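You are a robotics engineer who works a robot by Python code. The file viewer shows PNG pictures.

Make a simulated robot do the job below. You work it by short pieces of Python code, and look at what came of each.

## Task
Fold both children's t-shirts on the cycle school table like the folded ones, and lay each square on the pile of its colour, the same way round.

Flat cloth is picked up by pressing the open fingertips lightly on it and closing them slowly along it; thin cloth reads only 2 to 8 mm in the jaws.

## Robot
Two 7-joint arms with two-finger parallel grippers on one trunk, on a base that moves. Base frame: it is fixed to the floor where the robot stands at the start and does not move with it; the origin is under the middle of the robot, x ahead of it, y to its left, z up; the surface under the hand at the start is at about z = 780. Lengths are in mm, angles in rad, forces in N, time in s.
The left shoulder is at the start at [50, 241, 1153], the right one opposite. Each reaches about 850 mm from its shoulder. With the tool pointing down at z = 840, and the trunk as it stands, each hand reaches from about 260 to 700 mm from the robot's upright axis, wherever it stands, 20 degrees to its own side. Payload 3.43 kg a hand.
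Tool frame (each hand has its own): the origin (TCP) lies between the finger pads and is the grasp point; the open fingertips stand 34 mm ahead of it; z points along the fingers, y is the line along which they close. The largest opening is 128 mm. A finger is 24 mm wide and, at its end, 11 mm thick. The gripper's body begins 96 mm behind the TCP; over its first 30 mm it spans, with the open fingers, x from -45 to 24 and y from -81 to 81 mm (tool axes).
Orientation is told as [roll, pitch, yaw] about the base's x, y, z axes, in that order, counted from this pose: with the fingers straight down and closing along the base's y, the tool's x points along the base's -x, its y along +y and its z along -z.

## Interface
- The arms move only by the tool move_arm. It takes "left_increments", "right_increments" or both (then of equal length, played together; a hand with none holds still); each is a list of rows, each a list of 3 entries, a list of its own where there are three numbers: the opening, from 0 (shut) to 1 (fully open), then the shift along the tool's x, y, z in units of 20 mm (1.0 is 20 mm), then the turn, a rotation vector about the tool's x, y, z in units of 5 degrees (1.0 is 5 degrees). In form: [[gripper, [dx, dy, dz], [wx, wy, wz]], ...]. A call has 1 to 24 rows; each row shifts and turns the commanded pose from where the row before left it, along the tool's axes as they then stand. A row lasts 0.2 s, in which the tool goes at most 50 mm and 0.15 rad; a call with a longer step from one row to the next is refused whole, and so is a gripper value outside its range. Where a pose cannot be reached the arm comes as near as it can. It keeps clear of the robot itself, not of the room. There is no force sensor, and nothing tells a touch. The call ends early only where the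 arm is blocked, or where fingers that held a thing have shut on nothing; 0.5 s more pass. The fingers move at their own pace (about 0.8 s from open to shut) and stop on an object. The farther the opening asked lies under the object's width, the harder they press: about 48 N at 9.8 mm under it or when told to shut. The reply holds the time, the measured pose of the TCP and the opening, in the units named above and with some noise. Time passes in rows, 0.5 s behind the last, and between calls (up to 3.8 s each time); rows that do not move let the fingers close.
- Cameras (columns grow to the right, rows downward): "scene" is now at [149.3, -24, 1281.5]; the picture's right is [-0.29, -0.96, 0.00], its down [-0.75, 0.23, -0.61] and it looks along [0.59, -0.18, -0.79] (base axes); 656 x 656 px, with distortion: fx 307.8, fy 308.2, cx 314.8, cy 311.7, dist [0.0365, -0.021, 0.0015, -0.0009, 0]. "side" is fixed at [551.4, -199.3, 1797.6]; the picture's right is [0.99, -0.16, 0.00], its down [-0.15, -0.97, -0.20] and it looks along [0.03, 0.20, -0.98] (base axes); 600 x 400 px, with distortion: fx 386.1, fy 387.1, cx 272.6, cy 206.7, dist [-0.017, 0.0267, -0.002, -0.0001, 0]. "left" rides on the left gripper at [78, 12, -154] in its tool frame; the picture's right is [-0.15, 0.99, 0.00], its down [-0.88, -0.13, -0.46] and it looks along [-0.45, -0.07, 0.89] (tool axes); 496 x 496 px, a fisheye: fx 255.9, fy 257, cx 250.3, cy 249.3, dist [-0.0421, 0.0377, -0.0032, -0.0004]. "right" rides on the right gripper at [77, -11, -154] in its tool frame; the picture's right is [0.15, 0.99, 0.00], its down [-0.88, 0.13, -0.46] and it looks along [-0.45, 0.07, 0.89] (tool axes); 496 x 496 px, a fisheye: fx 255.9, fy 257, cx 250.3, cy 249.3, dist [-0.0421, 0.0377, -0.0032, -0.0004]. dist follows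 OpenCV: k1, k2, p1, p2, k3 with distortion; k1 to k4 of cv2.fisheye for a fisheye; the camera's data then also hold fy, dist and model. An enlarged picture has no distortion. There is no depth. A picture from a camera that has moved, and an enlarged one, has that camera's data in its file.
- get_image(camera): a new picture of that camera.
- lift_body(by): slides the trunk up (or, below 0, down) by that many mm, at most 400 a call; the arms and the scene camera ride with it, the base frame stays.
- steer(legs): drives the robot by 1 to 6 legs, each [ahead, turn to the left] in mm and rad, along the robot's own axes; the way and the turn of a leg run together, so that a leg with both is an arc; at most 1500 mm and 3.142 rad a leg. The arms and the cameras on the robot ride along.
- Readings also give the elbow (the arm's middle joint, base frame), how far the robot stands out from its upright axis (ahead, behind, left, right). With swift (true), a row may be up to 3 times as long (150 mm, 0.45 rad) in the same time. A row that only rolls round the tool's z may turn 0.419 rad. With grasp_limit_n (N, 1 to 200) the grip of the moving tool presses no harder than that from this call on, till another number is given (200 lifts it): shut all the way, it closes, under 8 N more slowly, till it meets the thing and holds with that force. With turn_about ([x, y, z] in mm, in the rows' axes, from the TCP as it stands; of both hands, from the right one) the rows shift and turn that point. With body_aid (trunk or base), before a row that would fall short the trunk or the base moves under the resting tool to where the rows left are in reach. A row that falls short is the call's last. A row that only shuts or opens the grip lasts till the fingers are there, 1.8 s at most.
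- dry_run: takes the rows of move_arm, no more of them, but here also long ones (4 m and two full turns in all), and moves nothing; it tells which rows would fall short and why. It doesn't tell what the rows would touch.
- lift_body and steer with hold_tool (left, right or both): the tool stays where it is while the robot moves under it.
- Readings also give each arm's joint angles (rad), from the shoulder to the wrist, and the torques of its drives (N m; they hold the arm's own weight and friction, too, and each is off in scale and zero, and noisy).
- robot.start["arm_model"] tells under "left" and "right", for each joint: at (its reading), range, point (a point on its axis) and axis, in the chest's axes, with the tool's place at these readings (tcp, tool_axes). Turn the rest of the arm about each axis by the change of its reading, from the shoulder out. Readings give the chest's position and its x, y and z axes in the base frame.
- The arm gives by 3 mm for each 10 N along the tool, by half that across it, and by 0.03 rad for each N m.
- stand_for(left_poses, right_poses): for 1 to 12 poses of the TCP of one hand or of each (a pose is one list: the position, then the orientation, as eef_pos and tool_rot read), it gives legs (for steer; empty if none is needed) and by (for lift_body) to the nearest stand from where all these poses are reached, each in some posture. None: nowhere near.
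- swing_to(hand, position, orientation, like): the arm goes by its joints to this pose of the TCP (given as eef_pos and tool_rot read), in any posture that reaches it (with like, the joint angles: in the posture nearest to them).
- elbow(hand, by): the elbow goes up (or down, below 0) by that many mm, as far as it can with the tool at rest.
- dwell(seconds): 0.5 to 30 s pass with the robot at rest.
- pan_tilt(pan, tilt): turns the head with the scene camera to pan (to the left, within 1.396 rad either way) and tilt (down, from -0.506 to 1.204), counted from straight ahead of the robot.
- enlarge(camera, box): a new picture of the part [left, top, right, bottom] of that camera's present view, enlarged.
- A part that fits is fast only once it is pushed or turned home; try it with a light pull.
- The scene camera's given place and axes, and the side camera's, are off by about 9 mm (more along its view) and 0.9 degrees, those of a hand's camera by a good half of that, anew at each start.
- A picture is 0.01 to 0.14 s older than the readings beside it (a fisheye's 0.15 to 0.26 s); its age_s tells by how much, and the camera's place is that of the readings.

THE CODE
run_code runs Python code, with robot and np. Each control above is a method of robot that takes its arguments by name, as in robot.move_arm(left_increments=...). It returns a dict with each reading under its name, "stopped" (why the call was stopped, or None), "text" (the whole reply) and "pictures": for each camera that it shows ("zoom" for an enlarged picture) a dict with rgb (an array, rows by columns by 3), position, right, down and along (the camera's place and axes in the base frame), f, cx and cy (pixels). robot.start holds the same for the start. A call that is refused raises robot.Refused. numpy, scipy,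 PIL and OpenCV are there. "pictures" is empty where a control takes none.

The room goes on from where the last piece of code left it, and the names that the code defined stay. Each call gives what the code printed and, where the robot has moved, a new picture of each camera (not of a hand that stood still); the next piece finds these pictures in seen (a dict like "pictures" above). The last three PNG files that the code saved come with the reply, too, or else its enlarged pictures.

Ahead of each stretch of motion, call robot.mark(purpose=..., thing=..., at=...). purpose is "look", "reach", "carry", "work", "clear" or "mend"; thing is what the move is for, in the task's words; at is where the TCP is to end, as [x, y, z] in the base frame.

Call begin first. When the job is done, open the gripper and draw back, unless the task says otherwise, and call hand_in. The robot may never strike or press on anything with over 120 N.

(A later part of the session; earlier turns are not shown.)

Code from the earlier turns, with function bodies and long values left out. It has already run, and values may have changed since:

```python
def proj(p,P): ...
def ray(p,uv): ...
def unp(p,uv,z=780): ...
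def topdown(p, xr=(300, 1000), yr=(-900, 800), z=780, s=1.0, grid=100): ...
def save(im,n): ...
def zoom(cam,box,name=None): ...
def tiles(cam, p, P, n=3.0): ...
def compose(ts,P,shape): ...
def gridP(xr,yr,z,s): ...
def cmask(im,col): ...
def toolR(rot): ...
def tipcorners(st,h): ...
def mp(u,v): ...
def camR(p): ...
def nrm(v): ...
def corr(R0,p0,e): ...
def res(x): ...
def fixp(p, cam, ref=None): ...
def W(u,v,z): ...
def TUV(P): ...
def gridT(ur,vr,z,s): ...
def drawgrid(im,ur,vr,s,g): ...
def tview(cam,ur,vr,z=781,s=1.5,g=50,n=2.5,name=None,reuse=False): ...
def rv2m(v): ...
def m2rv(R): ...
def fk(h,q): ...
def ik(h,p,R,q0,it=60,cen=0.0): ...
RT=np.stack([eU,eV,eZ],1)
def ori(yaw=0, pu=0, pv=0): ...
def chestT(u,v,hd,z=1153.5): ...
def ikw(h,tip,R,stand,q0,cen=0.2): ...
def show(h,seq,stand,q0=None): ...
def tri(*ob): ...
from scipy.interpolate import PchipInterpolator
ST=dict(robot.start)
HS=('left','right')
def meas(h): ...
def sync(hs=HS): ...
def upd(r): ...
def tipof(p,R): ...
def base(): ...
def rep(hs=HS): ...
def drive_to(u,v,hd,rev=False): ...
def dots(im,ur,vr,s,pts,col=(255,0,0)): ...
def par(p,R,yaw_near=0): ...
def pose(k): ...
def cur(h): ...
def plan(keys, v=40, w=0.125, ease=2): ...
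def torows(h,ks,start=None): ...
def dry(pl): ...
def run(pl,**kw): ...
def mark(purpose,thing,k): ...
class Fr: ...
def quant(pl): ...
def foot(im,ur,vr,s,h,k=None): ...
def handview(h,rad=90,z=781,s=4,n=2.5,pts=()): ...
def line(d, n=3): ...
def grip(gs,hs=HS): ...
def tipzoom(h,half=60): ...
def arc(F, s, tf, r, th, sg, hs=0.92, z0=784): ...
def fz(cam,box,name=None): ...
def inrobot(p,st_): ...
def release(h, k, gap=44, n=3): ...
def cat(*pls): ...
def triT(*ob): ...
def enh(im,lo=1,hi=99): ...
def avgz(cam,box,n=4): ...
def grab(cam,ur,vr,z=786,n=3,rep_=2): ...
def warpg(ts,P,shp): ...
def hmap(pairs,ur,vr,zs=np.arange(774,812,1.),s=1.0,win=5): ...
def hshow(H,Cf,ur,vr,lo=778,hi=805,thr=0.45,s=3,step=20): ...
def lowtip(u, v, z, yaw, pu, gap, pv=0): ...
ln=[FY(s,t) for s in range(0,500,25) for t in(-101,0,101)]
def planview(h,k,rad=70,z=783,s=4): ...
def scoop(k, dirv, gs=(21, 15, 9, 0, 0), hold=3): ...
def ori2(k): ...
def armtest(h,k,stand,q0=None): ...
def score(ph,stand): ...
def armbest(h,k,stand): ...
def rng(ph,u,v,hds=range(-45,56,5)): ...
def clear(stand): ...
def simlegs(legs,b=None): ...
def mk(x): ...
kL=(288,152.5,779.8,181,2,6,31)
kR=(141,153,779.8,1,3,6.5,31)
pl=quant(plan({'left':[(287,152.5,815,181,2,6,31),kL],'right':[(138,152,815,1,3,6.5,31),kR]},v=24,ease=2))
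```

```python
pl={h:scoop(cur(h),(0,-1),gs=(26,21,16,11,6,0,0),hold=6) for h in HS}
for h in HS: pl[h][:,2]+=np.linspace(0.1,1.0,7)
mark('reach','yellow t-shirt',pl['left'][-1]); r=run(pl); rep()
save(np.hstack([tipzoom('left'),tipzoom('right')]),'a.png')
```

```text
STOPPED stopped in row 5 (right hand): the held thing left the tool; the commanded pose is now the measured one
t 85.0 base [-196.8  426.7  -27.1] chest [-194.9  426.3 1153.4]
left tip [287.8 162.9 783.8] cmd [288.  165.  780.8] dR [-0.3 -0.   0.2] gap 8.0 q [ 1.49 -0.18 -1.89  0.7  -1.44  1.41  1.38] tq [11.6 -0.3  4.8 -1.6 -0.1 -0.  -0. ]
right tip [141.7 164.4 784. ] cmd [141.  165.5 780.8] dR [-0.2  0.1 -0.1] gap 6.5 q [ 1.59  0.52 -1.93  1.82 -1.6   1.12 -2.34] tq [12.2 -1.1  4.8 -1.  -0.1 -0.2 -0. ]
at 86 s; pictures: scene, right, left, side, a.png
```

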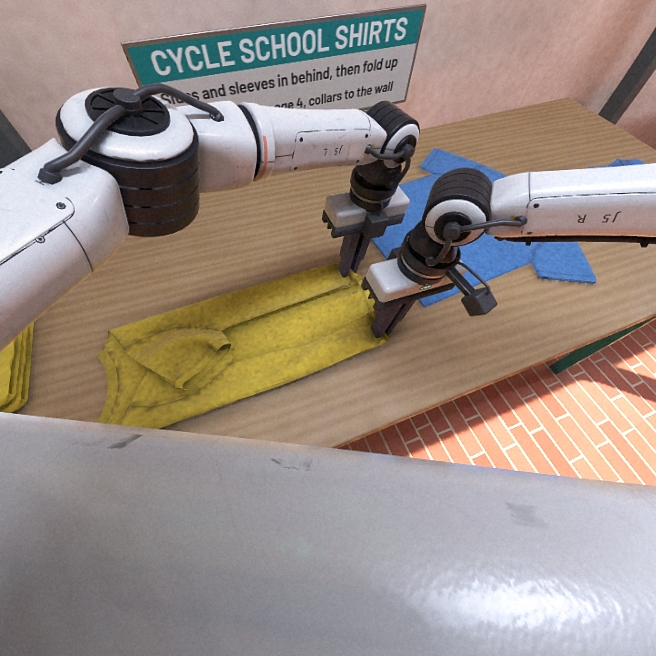

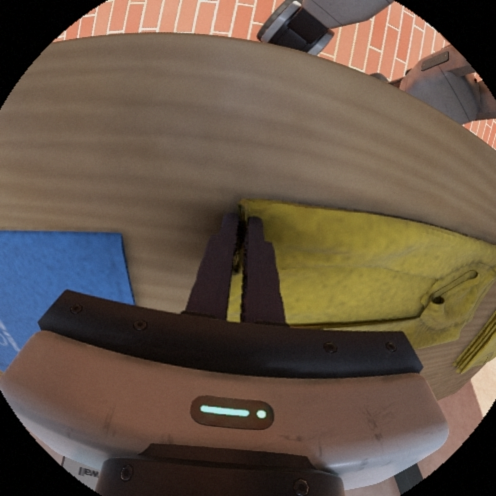

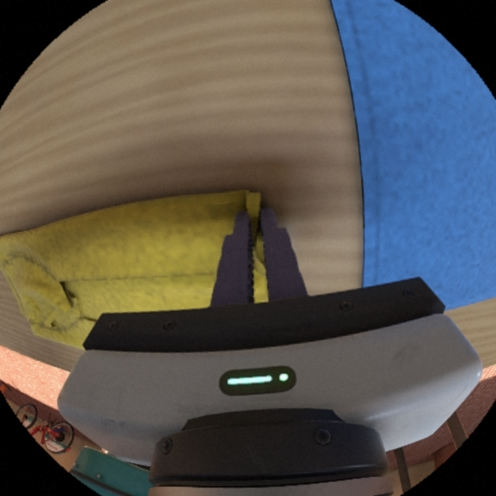

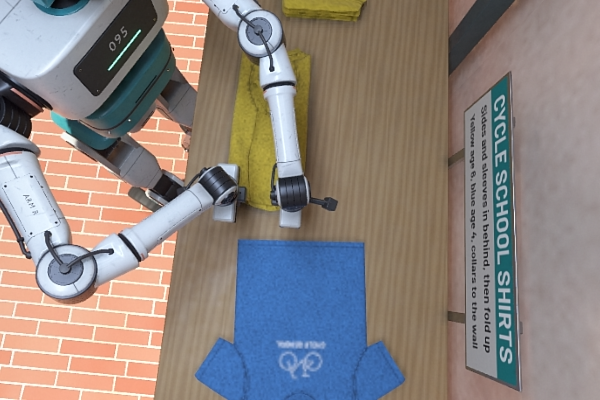

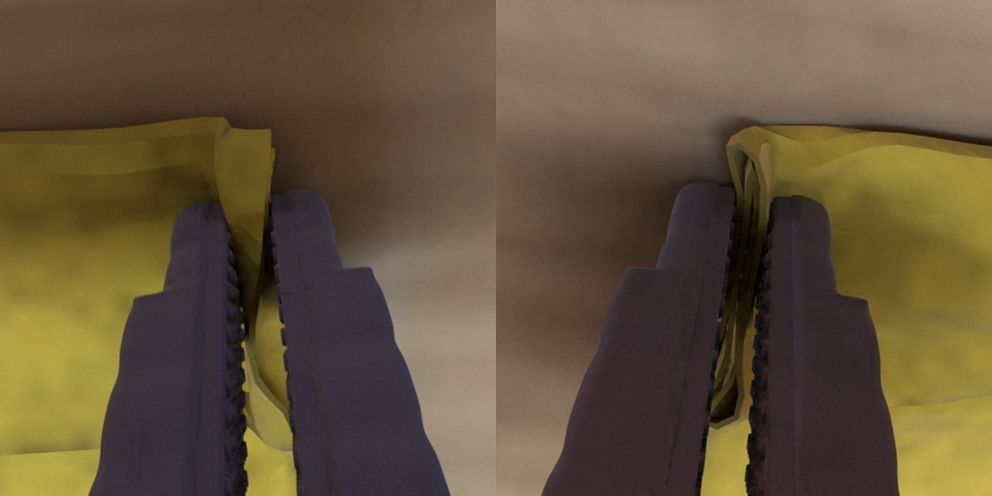

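```python
sync(); GR={'left':6/128,'right':6/128}
pl=grip([0]); mark('reach','yellow t-shirt',pl['left'][-1]); r=run(pl); rep()
stand=(-196,426.5)
PH2={'H2':{'left':(283,410,975,181,2,-5),'right':(136,407,975,1,3,-5)},
     'H2b':{'left':(283,440,965,181,2,-8),'right':(136,437,965,1,3,-8)},
    'H3':{'left':(279,592,812,181,2,-22),'right':(132,589,812,1,3,-22)},
    'H3b':{'left':(279,625,835,181,2,-15),'right':(132,622,835,1,3,-15)}}
for n_,ph in PH2.items():
    print(n_)
    for hd in(-27,0,10,15,20,25,30,35):
        o=[armbest(h,k,(*stand,hd)) for h,k in ph.items()]
        print('  ',hd,[(round(m,2),q[[1,3,6]].round(2).tolist()) for m,q in o])
```

```text
t 91.0 base [-196.8  426.7  -27.1] chest [-194.7  426.2 1153.6]
left tip [287.7 162.9 783.7] cmd [287.8 162.9 783.8] dR [ 0.1 -0.1  0. ] gap 8.0 q [ 1.49 -0.18 -1.89  0.7  -1.44  1.41  1.38] tq [11.9 -0.1  4.9 -0.9  0.  -0.   0.1]
right tip [141.6 164.3 783.8] cmd [141.7 164.4 784. ] dR [-0. -0.  0.] gap 3.8 q [ 1.59  0.52 -1.93  1.82 -1.6   1.12 -2.34] tq [12.1 -0.3  4.7 -0.6  0.1 -0.1 -0.1]
H2
   -27 [(np.float64(0.45), [0.89, 1.94, 1.54]), (np.float64(0.16), [-0.24, 1.56, -1.85])]
   0 [(np.float64(0.51), [0.19, 1.42, 1.23]), (np.float64(0.47), [0.24, 1.95, -1.48])]
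   10 [(np.float64(0.34), [-0.06, 1.19, 1.09]), (np.float64(0.36), [0.42, 2.1, -1.34])]
   15 [(np.float64(0.21), [-0.19, 1.06, 1.0]), (np.float64(0.29), [0.52, 2.18, -1.28])]
   20 [(np.float64(0.08), [-0.33, 0.91, 0.91]), (np.float64(0.21), [0.62, 2.25, -1.21])]
   25 [(np.float64(-0.19), [-0.38, 0.88, 0.89]), (np.float64(0.14), [0.72, 2.32, -1.15])]
   30 [(np.float64(-0.67), [-0.38, 0.9, 0.88]), (np.float64(0.07), [0.82, 2.4, -1.09])]
   35 [(np.float64(-0.94), [-0.38, 0.94, 0.94]), (np.float64(-0.0), [0.92, 2.47, -1.06])]
H2b
   -27 [(np.float64(0.43), [1.04, 2.04, 1.49]), (np.float64(0.02), [-0.38, 1.44, -1.84])]
   0 [(np.float64(0.55), [0.33, 1.53, 1.21]), (np.float64(0.46), [0.09, 1.84, -1.46])]
   10 [(np.float64(0.48), [0.08, 1.31, 1.07]), (np.float64(0.45), [0.27, 1.99, -1.32])]
   15 [(np.float64(0.35), [-0.05, 1.19, 1.0]), (np.float64(0.4), [0.37, 2.06, -1.26])]
   20 [(np.float64(0.22), [-0.18, 1.06, 0.91]), (np.float64(0.33), [0.46, 2.14, -1.19])]
   25 [(np.float64(0.08), [-0.32, 0.92, 0.82]), (np.float64(0.25), [0.56, 2.21, -1.12])]
   30 [(np.float64(-0.15), [-0.38, 0.89, 0.79]), (np.float64(0.18), [0.66, 2.29, -1.06])]
   35 [(np.float64(-0.54), [-0.38, 0.95, 0.83]), (np.float64(0.1), [0.77, 2.36, -1.0])]
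H3
   -27 [(np.float64(0.34), [1.71, 2.12, 0.81]), (np.float64(-1.86), [-0.38, 1.51, -1.86])]
   0 [(np.float64(0.71), [0.91, 1.73, 0.78]), (np.float64(-1.01), [-0.38, 1.12, -1.43])]
   10 [(np.float64(0.62), [0.62, 1.53, 0.69]), (np.float64(-0.16), [-0.38, 1.12, -1.44])]
   15 [(np.float64(0.56), [0.48, 1.42, 0.63]), (np.float64(0.05), [-0.36, 1.16, -1.39])]
   20 [(np.float64(0.5), [0.34, 1.3, 0.56]), (np.float64(0.15), [-0.25, 1.26, -1.31])]
   25 [(np.float64(0.43), [0.19, 1.17, 0.49]), (np.float64(0.26), [-0.14, 1.36, -1.24])]
   30 [(np.float64(0.36), [0.05, 1.02, 0.41]), (np.float64(0.37), [-0.04, 1.46, -1.17])]
   35 [(np.float64(0.28), [-0.11, 0.85, 0.31]), (np.float64(0.41), [0.07, 1.56, -1.1])]
H3b
   -27 [(np.float64(0.31), [1.75, 2.15, 0.85]), (np.float64(-3.19), [-0.38, 1.23, -1.13])]
   0 [(np.float64(0.71), [0.92, 1.76, 0.82]), (np.float64(-1.56), [-0.3, 1.19, -1.23])]
   10 [(np.float64(0.63), [0.64, 1.56, 0.73]), (np.float64(-0.5), [-0.33, 1.19, -1.35])]
   15 [(np.float64(0.57), [0.5, 1.45, 0.68]), (np.float64(0.05), [-0.35, 1.18, -1.39])]
   20 [(np.float64(0.51), [0.35, 1.33, 0.61]), (np.float64(0.16), [-0.24, 1.28, -1.31])]
   25 [(np.float64(0.45), [0.21, 1.2, 0.54]), (np.float64(0.27), [-0.13, 1.38, -1.23])]
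   30 [(np.float64(0.38), [0.06, 1.06, 0.46]), (np.float64(0.38), [-0.02, 1.48, -1.16])]
   35 [(np.float64(0.3), [-0.09, 0.89, 0.36]), (np.float64(0.46), [0.09, 1.58, -1.09])]
at 91 s; pictures: scene, side
```

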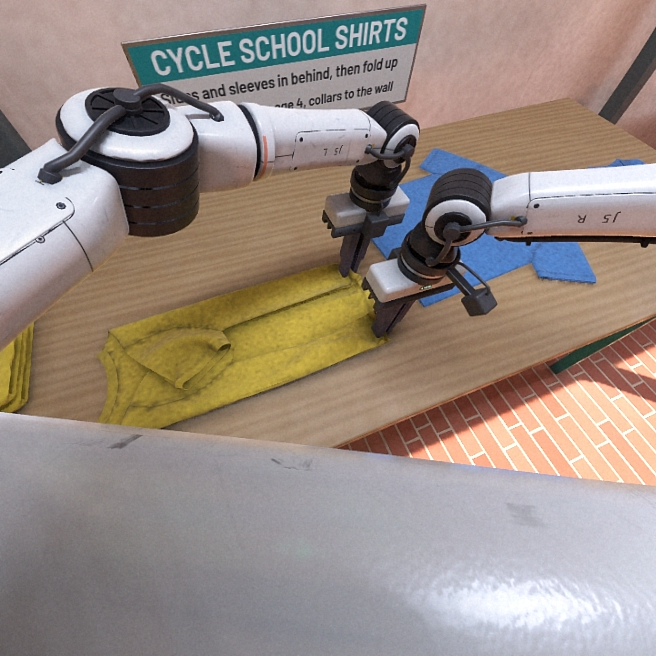

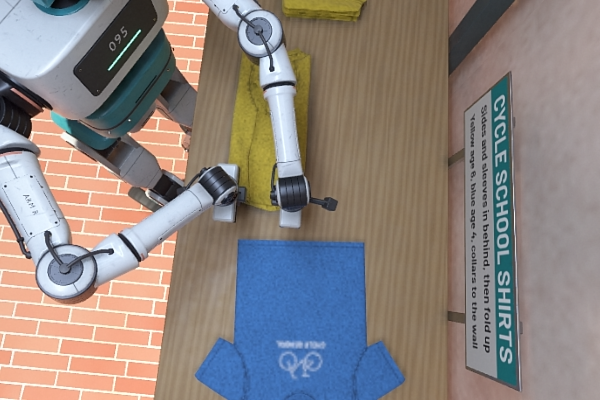

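```python
def hf(v,z,pv,g=0):
    du=-4.5*(v-163)/423
    return (287.8+du,v,z,181,2,pv,g),(141.7+du,v+0.5,z,1,3,pv,g)
ks=[hf(178,825,6),hf(215,880,5),hf(280,935,2),hf(360,960,-2),hf(416,957,-5)]
pl=plan({'left':[k[0] for k in ks],'right':[k[1] for k in ks]},v=32)
if 'every row' in dry(pl):
    mark('work','yellow t-shirt',pl['left'][-1]); r=run(pl); rep()
```

```text
DRY 13 rows: every row is in reach
t 94.2 base [-196.9  426.7  -27.1] chest [-194.5  425.9 1154.4]
left tip [285.5 416.4 955.9] cmd [285.1 416.  957. ] dR [-0.2 -0.1 -0. ] gap 7.8 q [ 1.89  0.92 -1.73  1.98 -1.39  1.49  1.53] tq [ 8.9 -1.5  8.8 -2.1  0.  -0.2  0. ]
right tip [138.8 416.3 955.7] cmd [139.  416.5 957. ] dR [-0.  -0.1 -0.1] gap 3.6 q [ 1.96 -0.28 -1.64  1.54 -1.26  1.48 -1.84] tq [11.6  3.6  4.5 -3.1  0.1  0.3 -0.1]
at 94 s; pictures: scene, right, left, side
```

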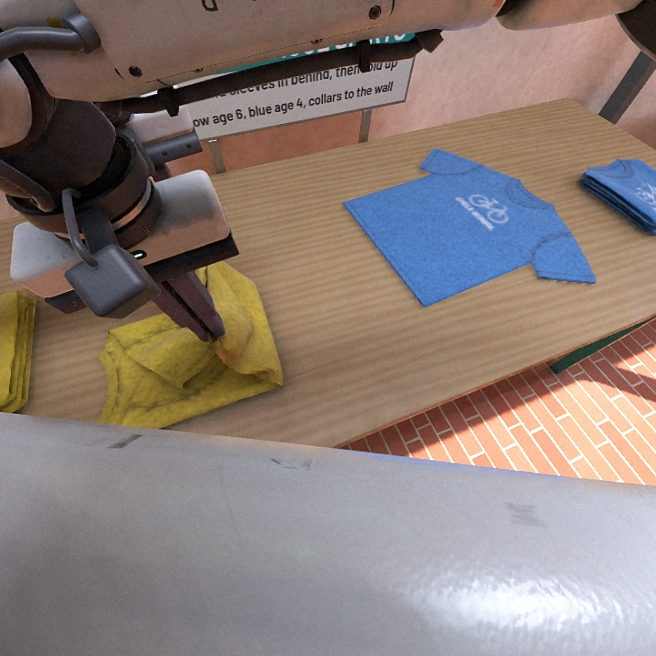

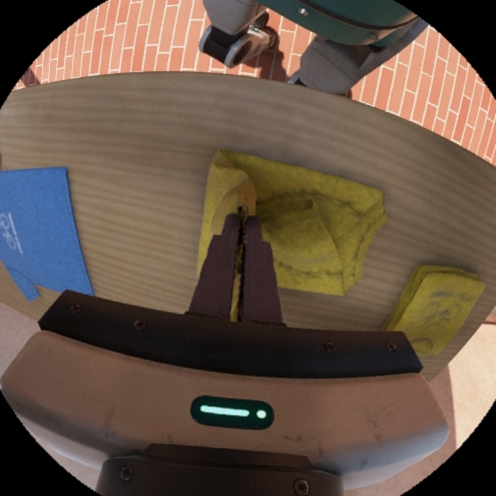

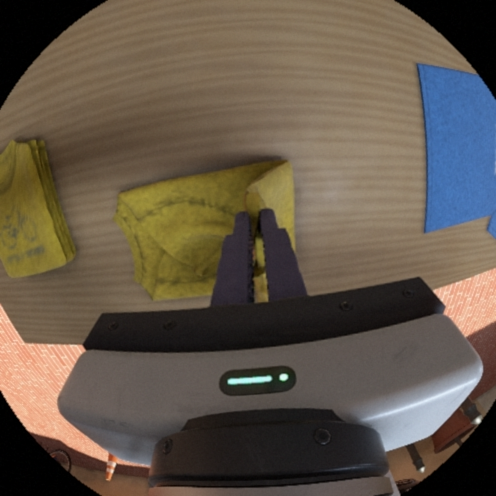

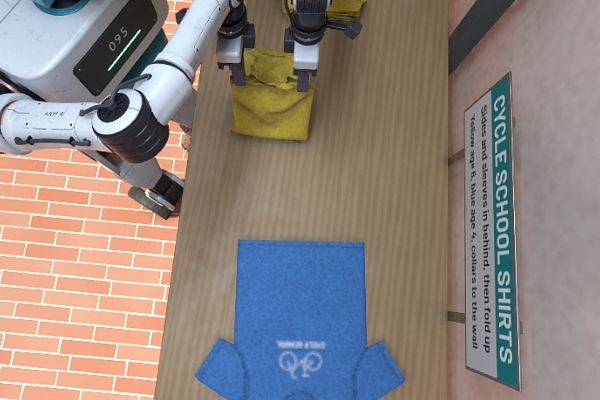

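```python
mark('work','yellow t-shirt',cur('left'))
r=upd(robot.steer(legs=[[0,float(np.radians(45.5))]],hold_tool='both')); rep(); sync()
print(cur('left').round(1),cur('right').round(1))
ks=[hf(490,925,-11),hf(550,868,-17),hf(578,822,-21),hf(582,806,-21)]
pl=plan({'left':[k[0] for k in ks],'right':[k[1] for k in ks]},v=30); dry(pl);
```

```text
t 101.0 base [-194.8  428.6   15.7] chest [-194.5  425.9 1153. ]
left tip [284.3 393.8 955. ] cmd [285.1 416.  957. ] dR [ 0.1 -0.1 -2.8] gap 7.8 q [ 1.78 -0.26 -1.62  1.   -1.32  1.5   0.95] tq [11.2  2.6  7.5 -1.4  0.  -0.4  0.1]
right tip [138.  401.2 955.6] cmd [139.  416.5 957. ] dR [-0.2 -0.3 -2.5] gap 3.6 q [ 2.08  0.53 -1.8   2.22 -1.22  1.45 -1.24] tq [10.2  0.6  4.7 -2.4  0.1  0.2 -0.1]
[284.3 393.8 955.  178.2   1.8  -5.    0. ] [138.  401.2 955.6  -1.5   3.1  -5.4   0. ]
DRY 11 rows: every row is in reach
at 101 s; pictures: scene, right, left, side
```

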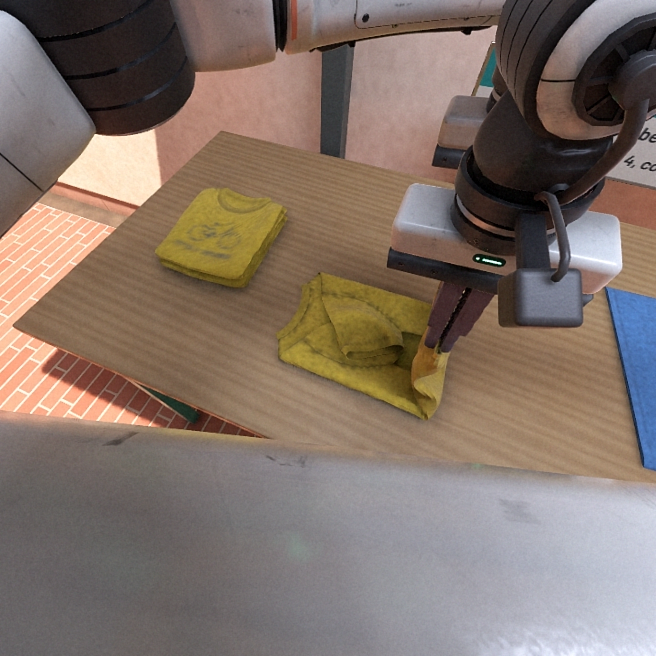

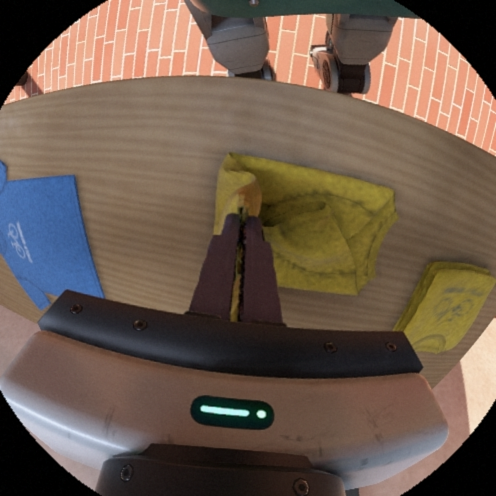

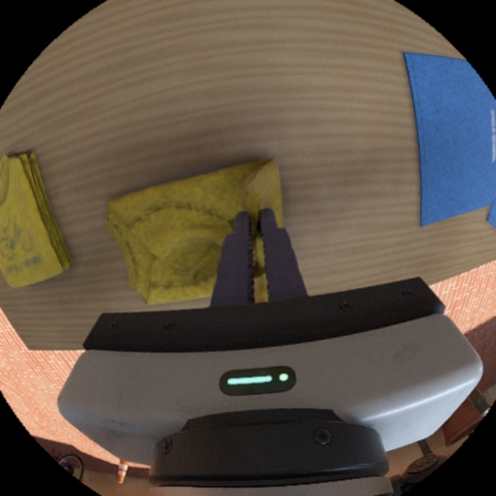

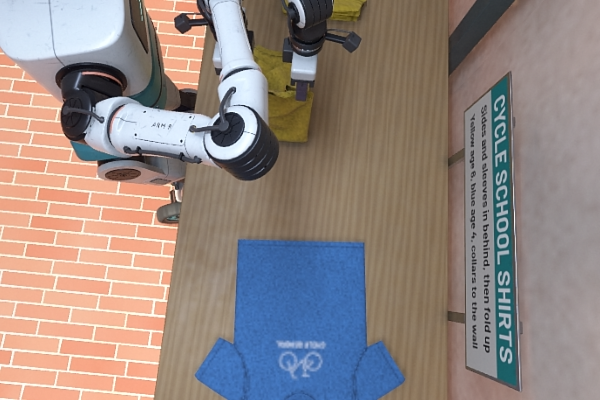

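```python
ur=(70,370); vr=(300,680)
im=tview('scene',ur,vr,z=786,s=2.2,n=3); save(dots(im,ur,vr,2.2,ln),'a.png')
fz('scene',[330,280,480,430],'b.png')
ks2=ks+[hf(596,815,-18,24),hf(610,840,-10,24)]
pl2=plan({'left':[k[0] for k in ks2],'right':[k[1] for k in ks2]},v=30); dry(pl2);
```

```text
DRY 13 rows: every row is in reach
at 102 s; pictures: scene, side, a.png, b.png
```

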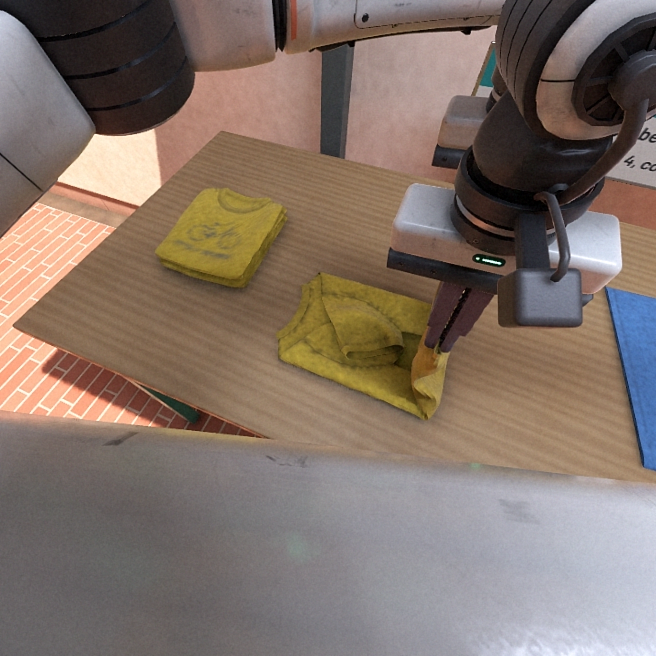

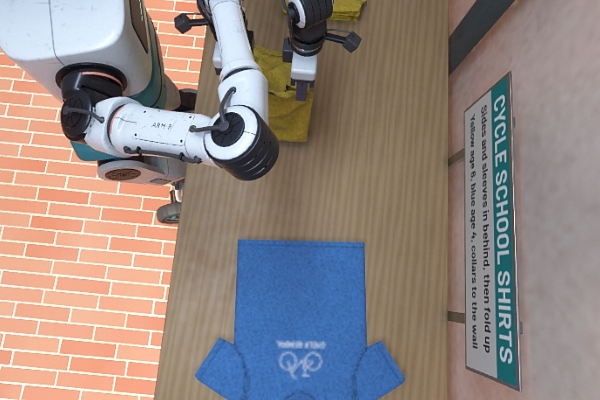

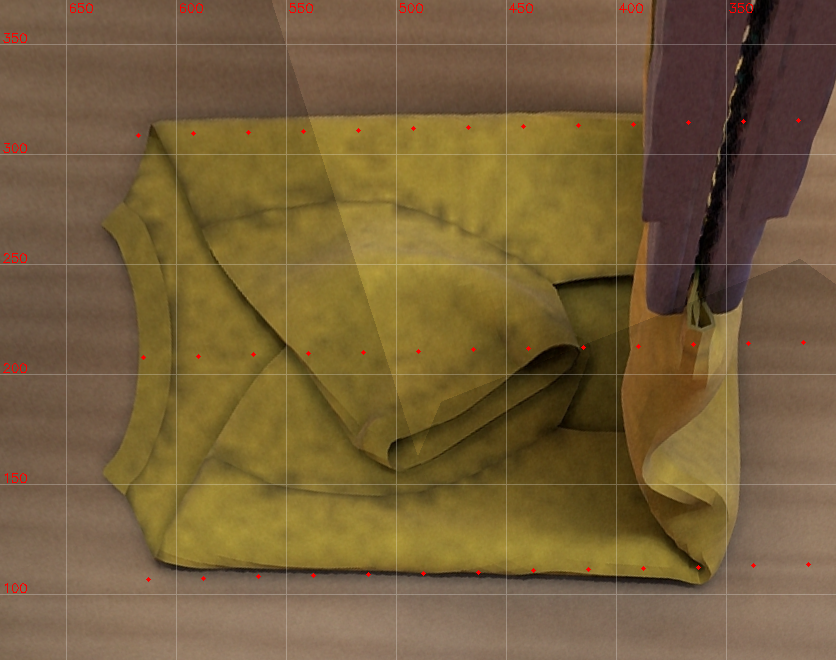

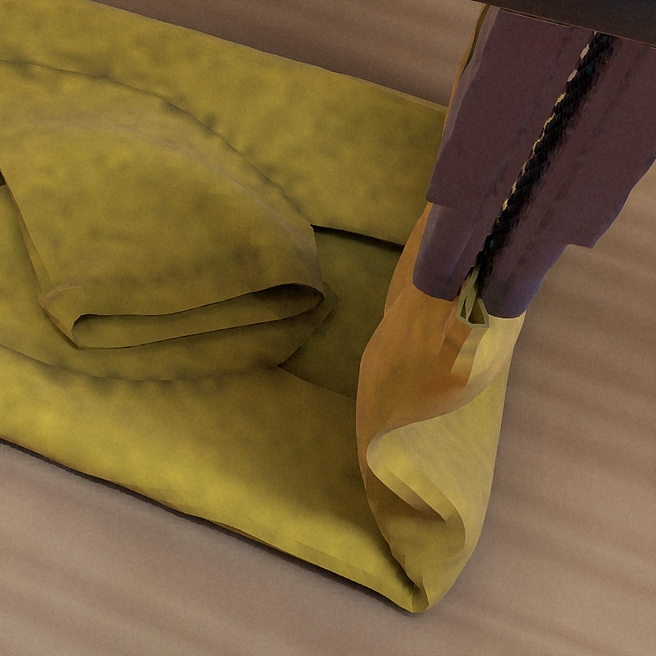

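```python
ks=[hf(440,962,-7),hf(505,928,-12),hf(557,868,-17),hf(578,822,-21),hf(581,805,-21)]
pl=plan({'left':[k[0] for k in ks],'right':[k[1] for k in ks]},v=30)
if 'every row' in dry(pl):
    mark('work','yellow t-shirt',pl['left'][-1]); r=run(pl); rep()
    im=tview('scene',ur,vr,z=792,s=2.2,n=3); save(dots(im,ur,vr,2.2,ln),'a.png')
    save(np.hstack([tipzoom('left',100),tipzoom('right',100)]),'b.png')
```

```text
DRY 12 rows: every row is in reach
t 105.3 base [-194.8  428.6   15.7] chest [-194.7  426.  1153. ]
left tip [282.9 580.8 804.9] cmd [283.4 581.  805. ] dR [0.  0.1 0.2] gap 8.0 q [ 1.43  0.42 -1.66  1.38 -1.4   1.15  0.64] tq [11.6 -0.2  8.6  0.3  0.2 -0.7 -0. ]
right tip [137.  581.  805.1] cmd [137.3 581.5 805. ] dR [ 0.1 -0.   0. ] gap 3.8 q [ 1.58 -0.31 -1.92  1.23 -1.41  1.62 -1.37] tq [12.8  0.9  4.5 -1.  -0.   0.4 -0.1]
at 105 s; pictures: scene, right, left, side, a.png, b.png
```

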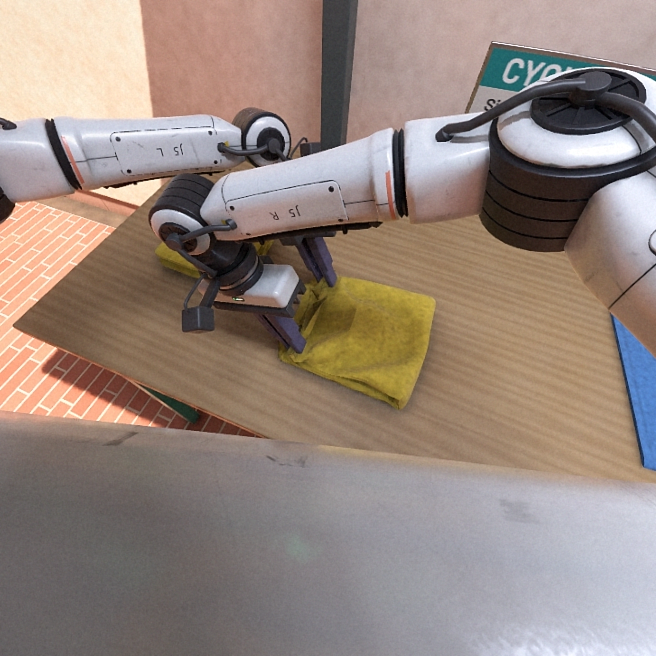

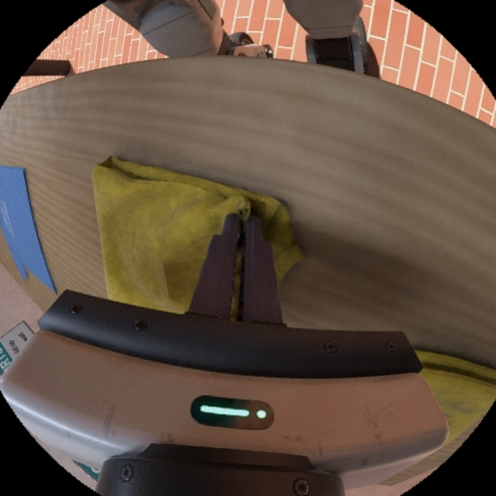

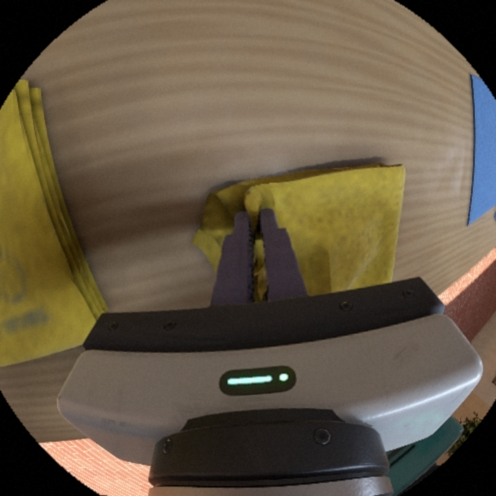

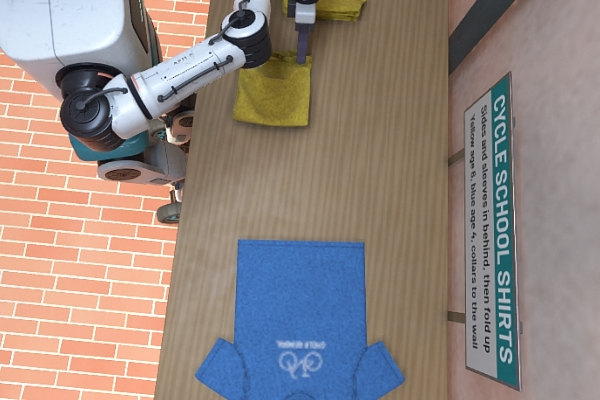

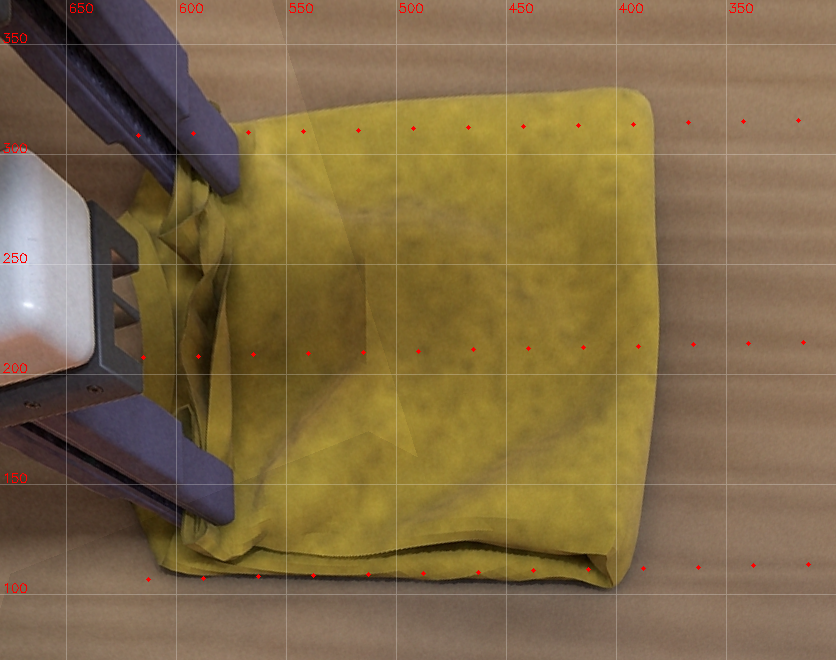

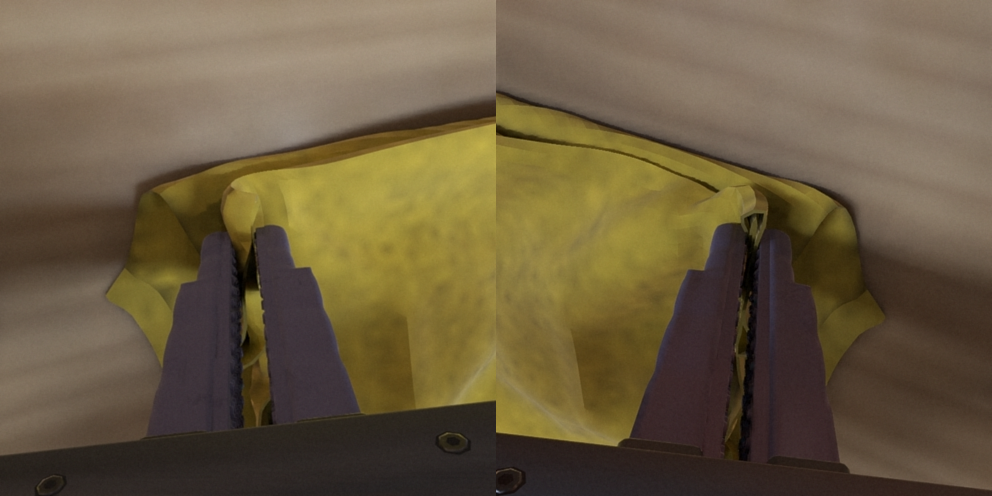

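```python
def hf2(vl,vr_,z,pv,g): return (283.3,vl,z,181,2,pv,g),(137.3,vr_,z,1,3,pv,g)
ks=[hf2(586,582,804,-20,0),hf2(588,584,807,-19,12),hf2(590,586,810,-18,22),hf2(592,588,812,-17,30)]
pl={'left':np.array([k[0] for k in ks]),'right':np.array([k[1] for k in ks])}
if 'every row' in dry(pl):
    mark('clear','yellow t-shirt',pl['left'][-1]); r=run(pl); rep()
    save(np.hstack([tipzoom('left',100),tipzoom('right',100)]),'b.png'); fz('scene',[255,260,375,380],'a.png')
```

```text
DRY 4 rows: every row is in reach
t 106.7 base [-194.8  428.6   15.7] chest [-194.5  426.1 1152.9]
left tip [283.2 591.9 811.5] cmd [283.3 592.  812. ] dR [-0.2 -0.   0.1] gap 29.8 q [ 1.46  0.41 -1.68  1.4  -1.43  1.19  0.68] tq [11.8  0.8  9.3  0.7  0.2 -0.6  0.1]
right tip [137.2 587.9 811.9] cmd [137.3 588.  812. ] dR [-0.1  0.1  0. ] gap 30.2 q [ 1.61 -0.27 -1.89  1.3  -1.42  1.57 -1.34] tq [12.  -0.1  5.  -1.8  0.1  0.5 -0.1]
at 107 s; pictures: scene, right, left, side, b.png, a.png
```

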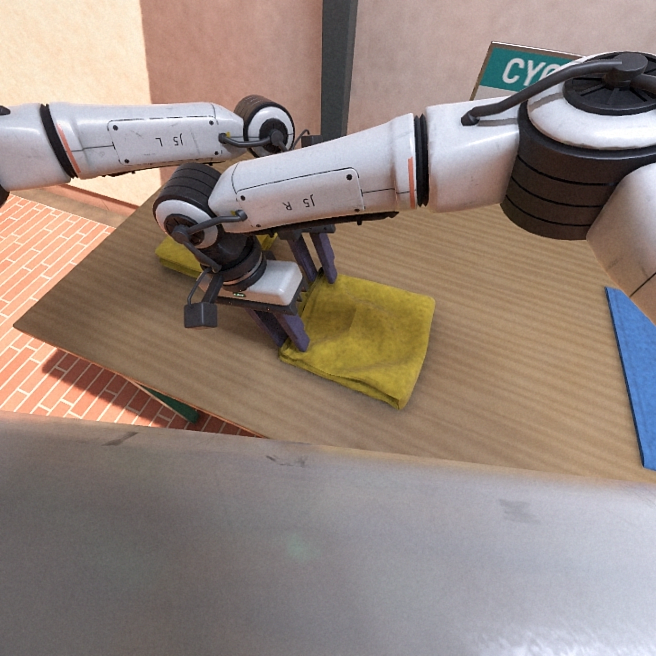

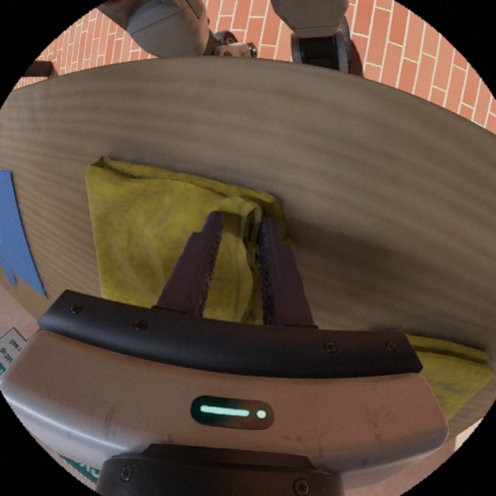

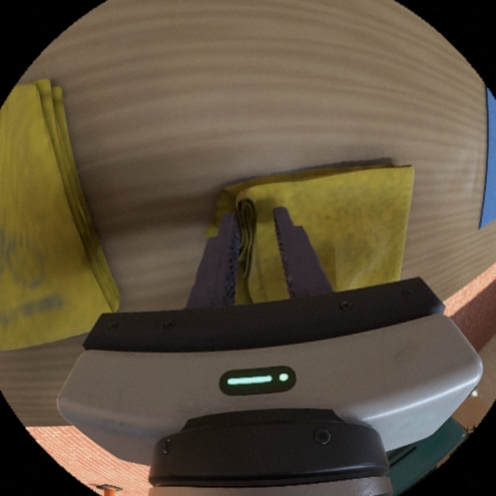

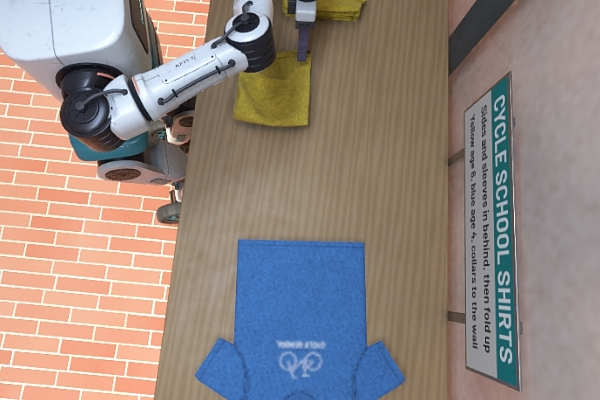

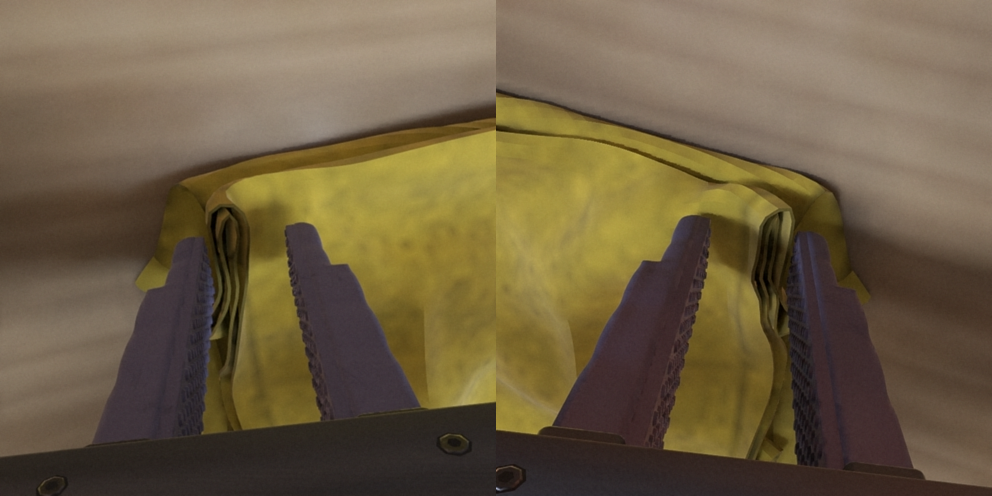

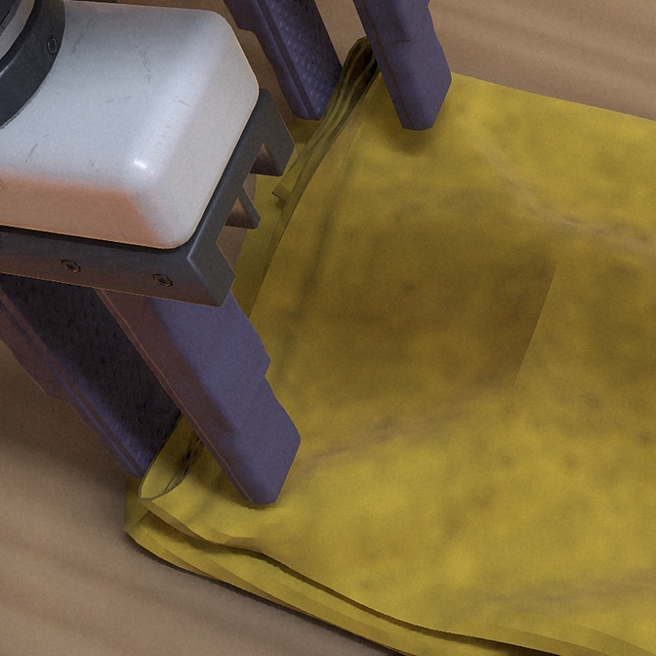

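```python
def rotk(k,deg,b=None):
    b=TUV(ST['chest position']) if b is None else b; p,R=pose(np.array(k,float)); c=W(b[0],b[1],0); Q=rv2m(np.radians([0,0,deg]))
    return np.r_[par(Q@(p-c)+c,Q@R,k[3]+deg),k[6]]
hL=(284,402,850,181,10,11,50); hR=(143,410,850,1,12,11,50)
for hd in(0,-4,-8):
    print(hd,[(round(m,2),q[[1,3,6]].round(2).tolist()) for m,q in [armbest(h,(k[0],k[1],785,*k[3:6]),(-195,427,hd)) for h,k in(('left',hL),('right',hR))]])
a,b=rotk(hL,20),rotk(hR,20); print(a.round(0),b.round(0))
pl=quant(plan({'left':[(283,597,840,182,2,-12,30),a],'right':[(137,593,840,2,3,-12,30),b]},v=30))
if 'every row' in dry(pl):
    mark('reach','yellow t-shirt',hL); r=run(pl)
    r=upd(robot.steer(legs=[[0,float(np.radians(-20))]])); sync(); rep()
    ur=(70,370); vr=(320,680)
    im=tview('side',ur,vr,z=790,s=2.2,n=3); save(im,'a.png')
```

```text
0 [(np.float64(0.34), [-0.06, 1.31, 1.44]), (np.float64(0.25), [0.44, 2.21, -1.27])]
-4 [(np.float64(0.43), [0.03, 1.39, 1.5]), (np.float64(0.31), [0.38, 2.16, -1.34])]
-8 [(np.float64(0.52), [0.12, 1.48, 1.56]), (np.float64(0.36), [0.31, 2.1, -1.39])]
[263. 567. 850. 201.   6.  14.  50.] [128. 526. 850.  21.   8.  14.  50.]
DRY 8 rows: every row is in reach
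t 110.4 base [-196.   423.6   -4.8] chest [-194.5  425.9 1152.7]
left tip [283.4 396.1 850. ] cmd [283.4 396.1 850. ] dR [0. 0. 0.] gap 50.0 q [ 1.7   0.05 -1.87  1.46 -1.6   1.47  1.5 ] tq [11.4  0.6  8.6 -1.7 -0.2  0.1  0. ]
right tip [142.8 405.2 849.8] cmd [142.8 405.2 849.8] dR [0. 0. 0.] gap 50.2 q [ 1.71  0.35 -1.85  2.21 -1.87  1.17 -1.3 ] tq [12.2  0.2  5.1 -0.8 -0.2 -0.2 -0. ]
at 110 s; pictures: scene, right, left, side, a.png
```

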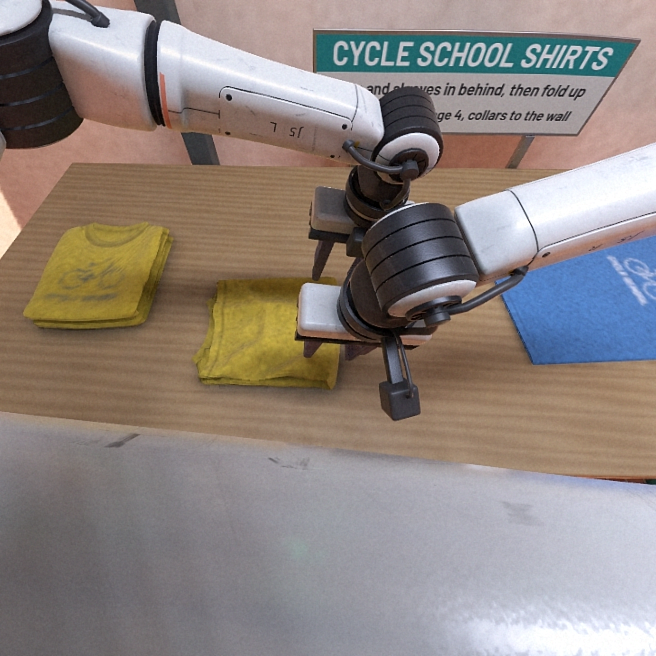

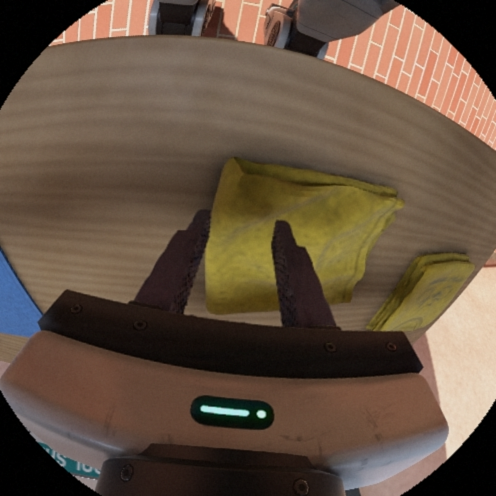

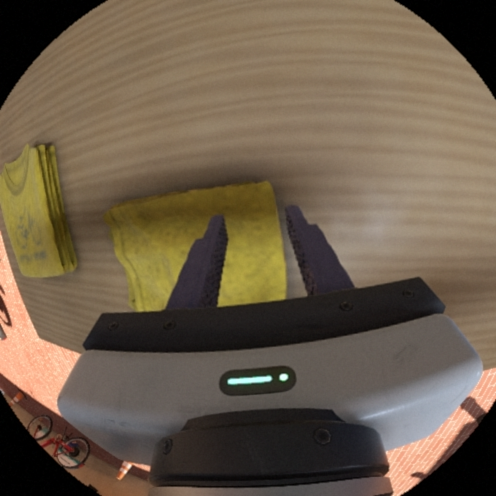

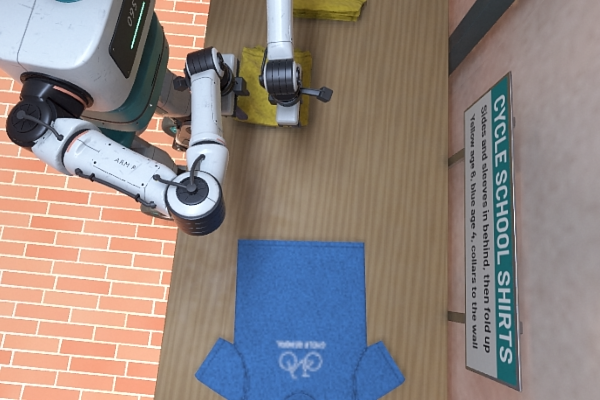

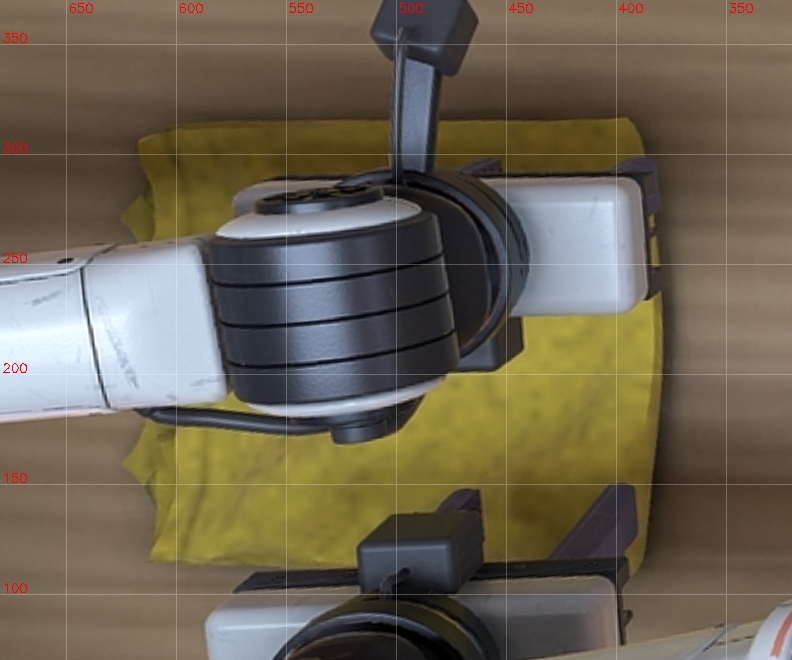

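```python
def pair(u,v,z,phi,tilt,g,half,lean=(10,12),sg=1):
    # two hands on an edge; phi=0: edge along U. sg=+1: left hand far (yaw 180), packet toward +V; sg=-1: right hand far, packet toward -V
    Q=rv2m(np.radians([0,0,phi])); o={}
    for h,far in((('left',1),('right',0)) if sg>0 else (('right',1),('left',0))):
        yaw=180*sg*far
        M=Q@rv2m(np.radians([tilt*sg,0,0]))@rv2m(np.radians([0,-lean[1-far],0]))@rv2m(np.radians([0,0,yaw])); R=RT@M@np.diag([-1.,1,-1])
        t=np.array([u,v,z])+Q@np.array([half*(1 if far else -1),0,0])
        o[h]=np.r_[par(W(*t)-R[:,2]*34,R,yaw+phi),g]
    return o
def pairkeys(seq,half,n=4,**kw):
    seq=np.array(seq,float); t=np.r_[0,np.cumsum(np.linalg.norm(np.diff(seq[:,:5]*[1,1,1,4,4],axis=0),axis=1)+1)]
    sp=PchipInterpolator(t,seq); td=np.concatenate([np.linspace(a,b,n+1)[1:] for a,b in zip(t,t[1:])])
    ps=[pair(*k,half,**kw) for k in sp(td)]; return {h:[p[h] for p in ps] for h in HS}
def simarm(keys,stand,q0,show=3):
    out={}
    for h,ks in keys.items():
        q=np.array(q0[h],float)
        for i,k in enumerate(ks):
            q,e,a=ikw(h,k[:3],ori2(k),(*stand,1153),q,cen=0.05)
            if i%show==show-1 or e>2: print(h,np.round(k[:6]),'e %.0f'%e,q.round(2))
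        out[h]=q
    return out
Q0={h:ST[h+'_joint angles'] for h in HS}
k1=pairkeys([(213,405,785,1,11,0),(215,440,900,1,15,0),(230,450,1070,1,20,0)],70); Q1=simarm(k1,(-195,426,-5),Q0,4)
k2=pairkeys([(88,743,1070,46,20,0),(280,810,1075,75,40,0),(430,840,1050,92,52,0),(330,838,920,92,48,0),(235,835,830,92,45,0)],70); Q2=simarm(k2,(-195,426,40),Q1,2)
p=pair(213,402,783,1,11,50,70); 
u1=(90,340); v1=(350,470); ims=[]
for cam in('left','right'):
    im=tview(cam,u1,v1,z=792,s=3.6,g=20,n=4); foot(im,u1,v1,3.6,'left',p['left']); foot(im,u1,v1,3.6,'right',p['right']); ims.append(im)
save(np.hstack(ims),'a.png')
```

```text
left [285. 441. 900. 180.  10.  15.] e 0 [ 1.81  0.14 -1.85  1.54 -1.52  1.57  1.45]
left [ 300.  451. 1070.  179.   10.   20.] e 0 [ 2.16  0.05 -1.86  1.28 -1.22  1.79  1.18]
right [145. 439. 900.  -1.  12.  15.] e 0 [ 1.72  0.33 -1.69  2.18 -1.76  1.22 -1.32]
right [ 160.  449. 1070.   -1.   12.   20.] e 0 [ 1.98  0.38 -1.41  2.   -1.3   1.35 -1.52]
left [ 215.  842. 1074.  239.  -21.   24.] e 29 [ 1.96 -0.33 -1.96  0.46 -1.41  1.99  0.93]
left [ 256.  861. 1075.  245.  -29.   23.] e 71 [ 1.88 -0.38 -1.94  0.28 -1.53  1.99  0.9 ]
left [ 298.  878. 1075.  251.  -35.   21.] e 110 [ 1.8  -0.38 -1.58  0.25 -1.96  1.99  0.94]
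left [ 335.  889. 1073.  256.  -41.   18.] e 154 [ 1.79 -0.38 -1.58  0.23 -1.98  1.99  0.99]
left [ 378.  899. 1068.  261.  -46.   15.] e 203 [ 1.76 -0.38 -1.58  0.22 -1.98  1.99  1.05]
left [ 413.  907. 1060.  265.  -50.   11.] e 238 [ 1.75 -0.38 -1.58  0.21 -1.97  1.96  1.1 ]
left [ 428.  910. 1050.  267.  -52.   10.] e 252 [ 1.73 -0.38 -1.58  0.2  -1.97  1.95  1.13]
left [ 417.  910. 1030.  267.  -51.   10.] e 242 [ 1.71 -0.38 -1.58  0.2  -1.97  1.94  1.14]
left [391. 909. 995. 267. -50.  10.] e 220 [ 1.66 -0.38 -1.58  0.18 -1.97  1.94  1.16]
left [359. 909. 955. 267. -49.  10.] e 194 [ 1.61 -0.38 -1.58  0.17 -1.97  1.93  1.18]
left [328. 908. 920. 268. -48.  10.] e 171 [ 1.56 -0.38 -1.6   0.15 -1.97  1.91  1.19]
left [305. 907. 896. 268. -47.  10.] e 155 [ 1.53 -0.38 -1.64  0.14 -1.93  1.9   1.2 ]
left [282. 907. 873. 268. -46.  10.] e 140 [ 1.5  -0.38 -1.78  0.13 -1.79  1.89  1.21]
left [258. 906. 851. 268. -46.  10.] e 124 [ 1.46 -0.34 -1.62  0.17 -1.96  1.9   1.24]
left [233. 905. 830. 268. -45.  10.] e 108 [ 1.42 -0.35 -1.71  0.14 -1.88  1.88  1.23]
right [ 148.  719. 1074.   58.  -20.   25.] e 0 [ 1.75  0.57 -1.33  1.69 -1.17  1.36 -2.28]
right [ 262.  742. 1075.   71.  -35.   23.] e 0 [ 1.54  0.32 -0.94  0.88 -1.28  1.81 -2.97]
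right [ 312.  751. 1073.   75.  -40.   20.] e 38 [ 1.48  0.29 -0.73  0.81 -1.43  1.89 -2.98]
right [ 368.  760. 1068.   81.  -46.   17.] e 86 [ 1.45  0.29 -0.63  0.76 -1.48  1.92 -2.98]
right [ 414.  767. 1060.   85.  -50.   14.] e 125 [ 1.43  0.29 -0.57  0.73 -1.51  1.94 -2.98]
right [ 432.  770. 1050.   86.  -52.   12.] e 142 [ 1.41  0.3  -0.55  0.72 -1.52  1.94 -2.98]
right [ 422.  770. 1030.   86.  -51.   12.] e 136 [ 1.38  0.3  -0.57  0.75 -1.52  1.92 -2.98]
right [396. 769. 995.  86. -50.  12.] e 123 [ 1.32  0.3  -0.62  0.82 -1.51  1.88 -2.98]
right [363. 769. 955.  86. -49.  12.] e 108 [ 1.26  0.3  -0.68  0.9  -1.51  1.83 -2.98]
right [332. 768. 920.  87. -48.  12.] e 96 [ 1.23  0.27 -0.72  0.93 -1.54  1.8  -2.98]
right [310. 767. 896.  87. -47.  12.] e 88 [ 1.    0.21 -0.37  0.92 -1.81  1.94 -2.98]
right [287. 767. 873.  87. -46.  12.] e 97 [ 0.93  0.22 -0.37  0.86 -1.8   1.93 -2.98]
right [263. 766. 851.  87. -45.  12.] e 73 [ 0.89  0.22 -0.37  0.98 -1.87  1.87 -2.98]
right [237. 765. 830.  87. -45.  12.] e 53 [ 0.87  0.15 -0.42  1.13 -1.94  1.86 -2.98]
at 110 s; pictures: a.png
```

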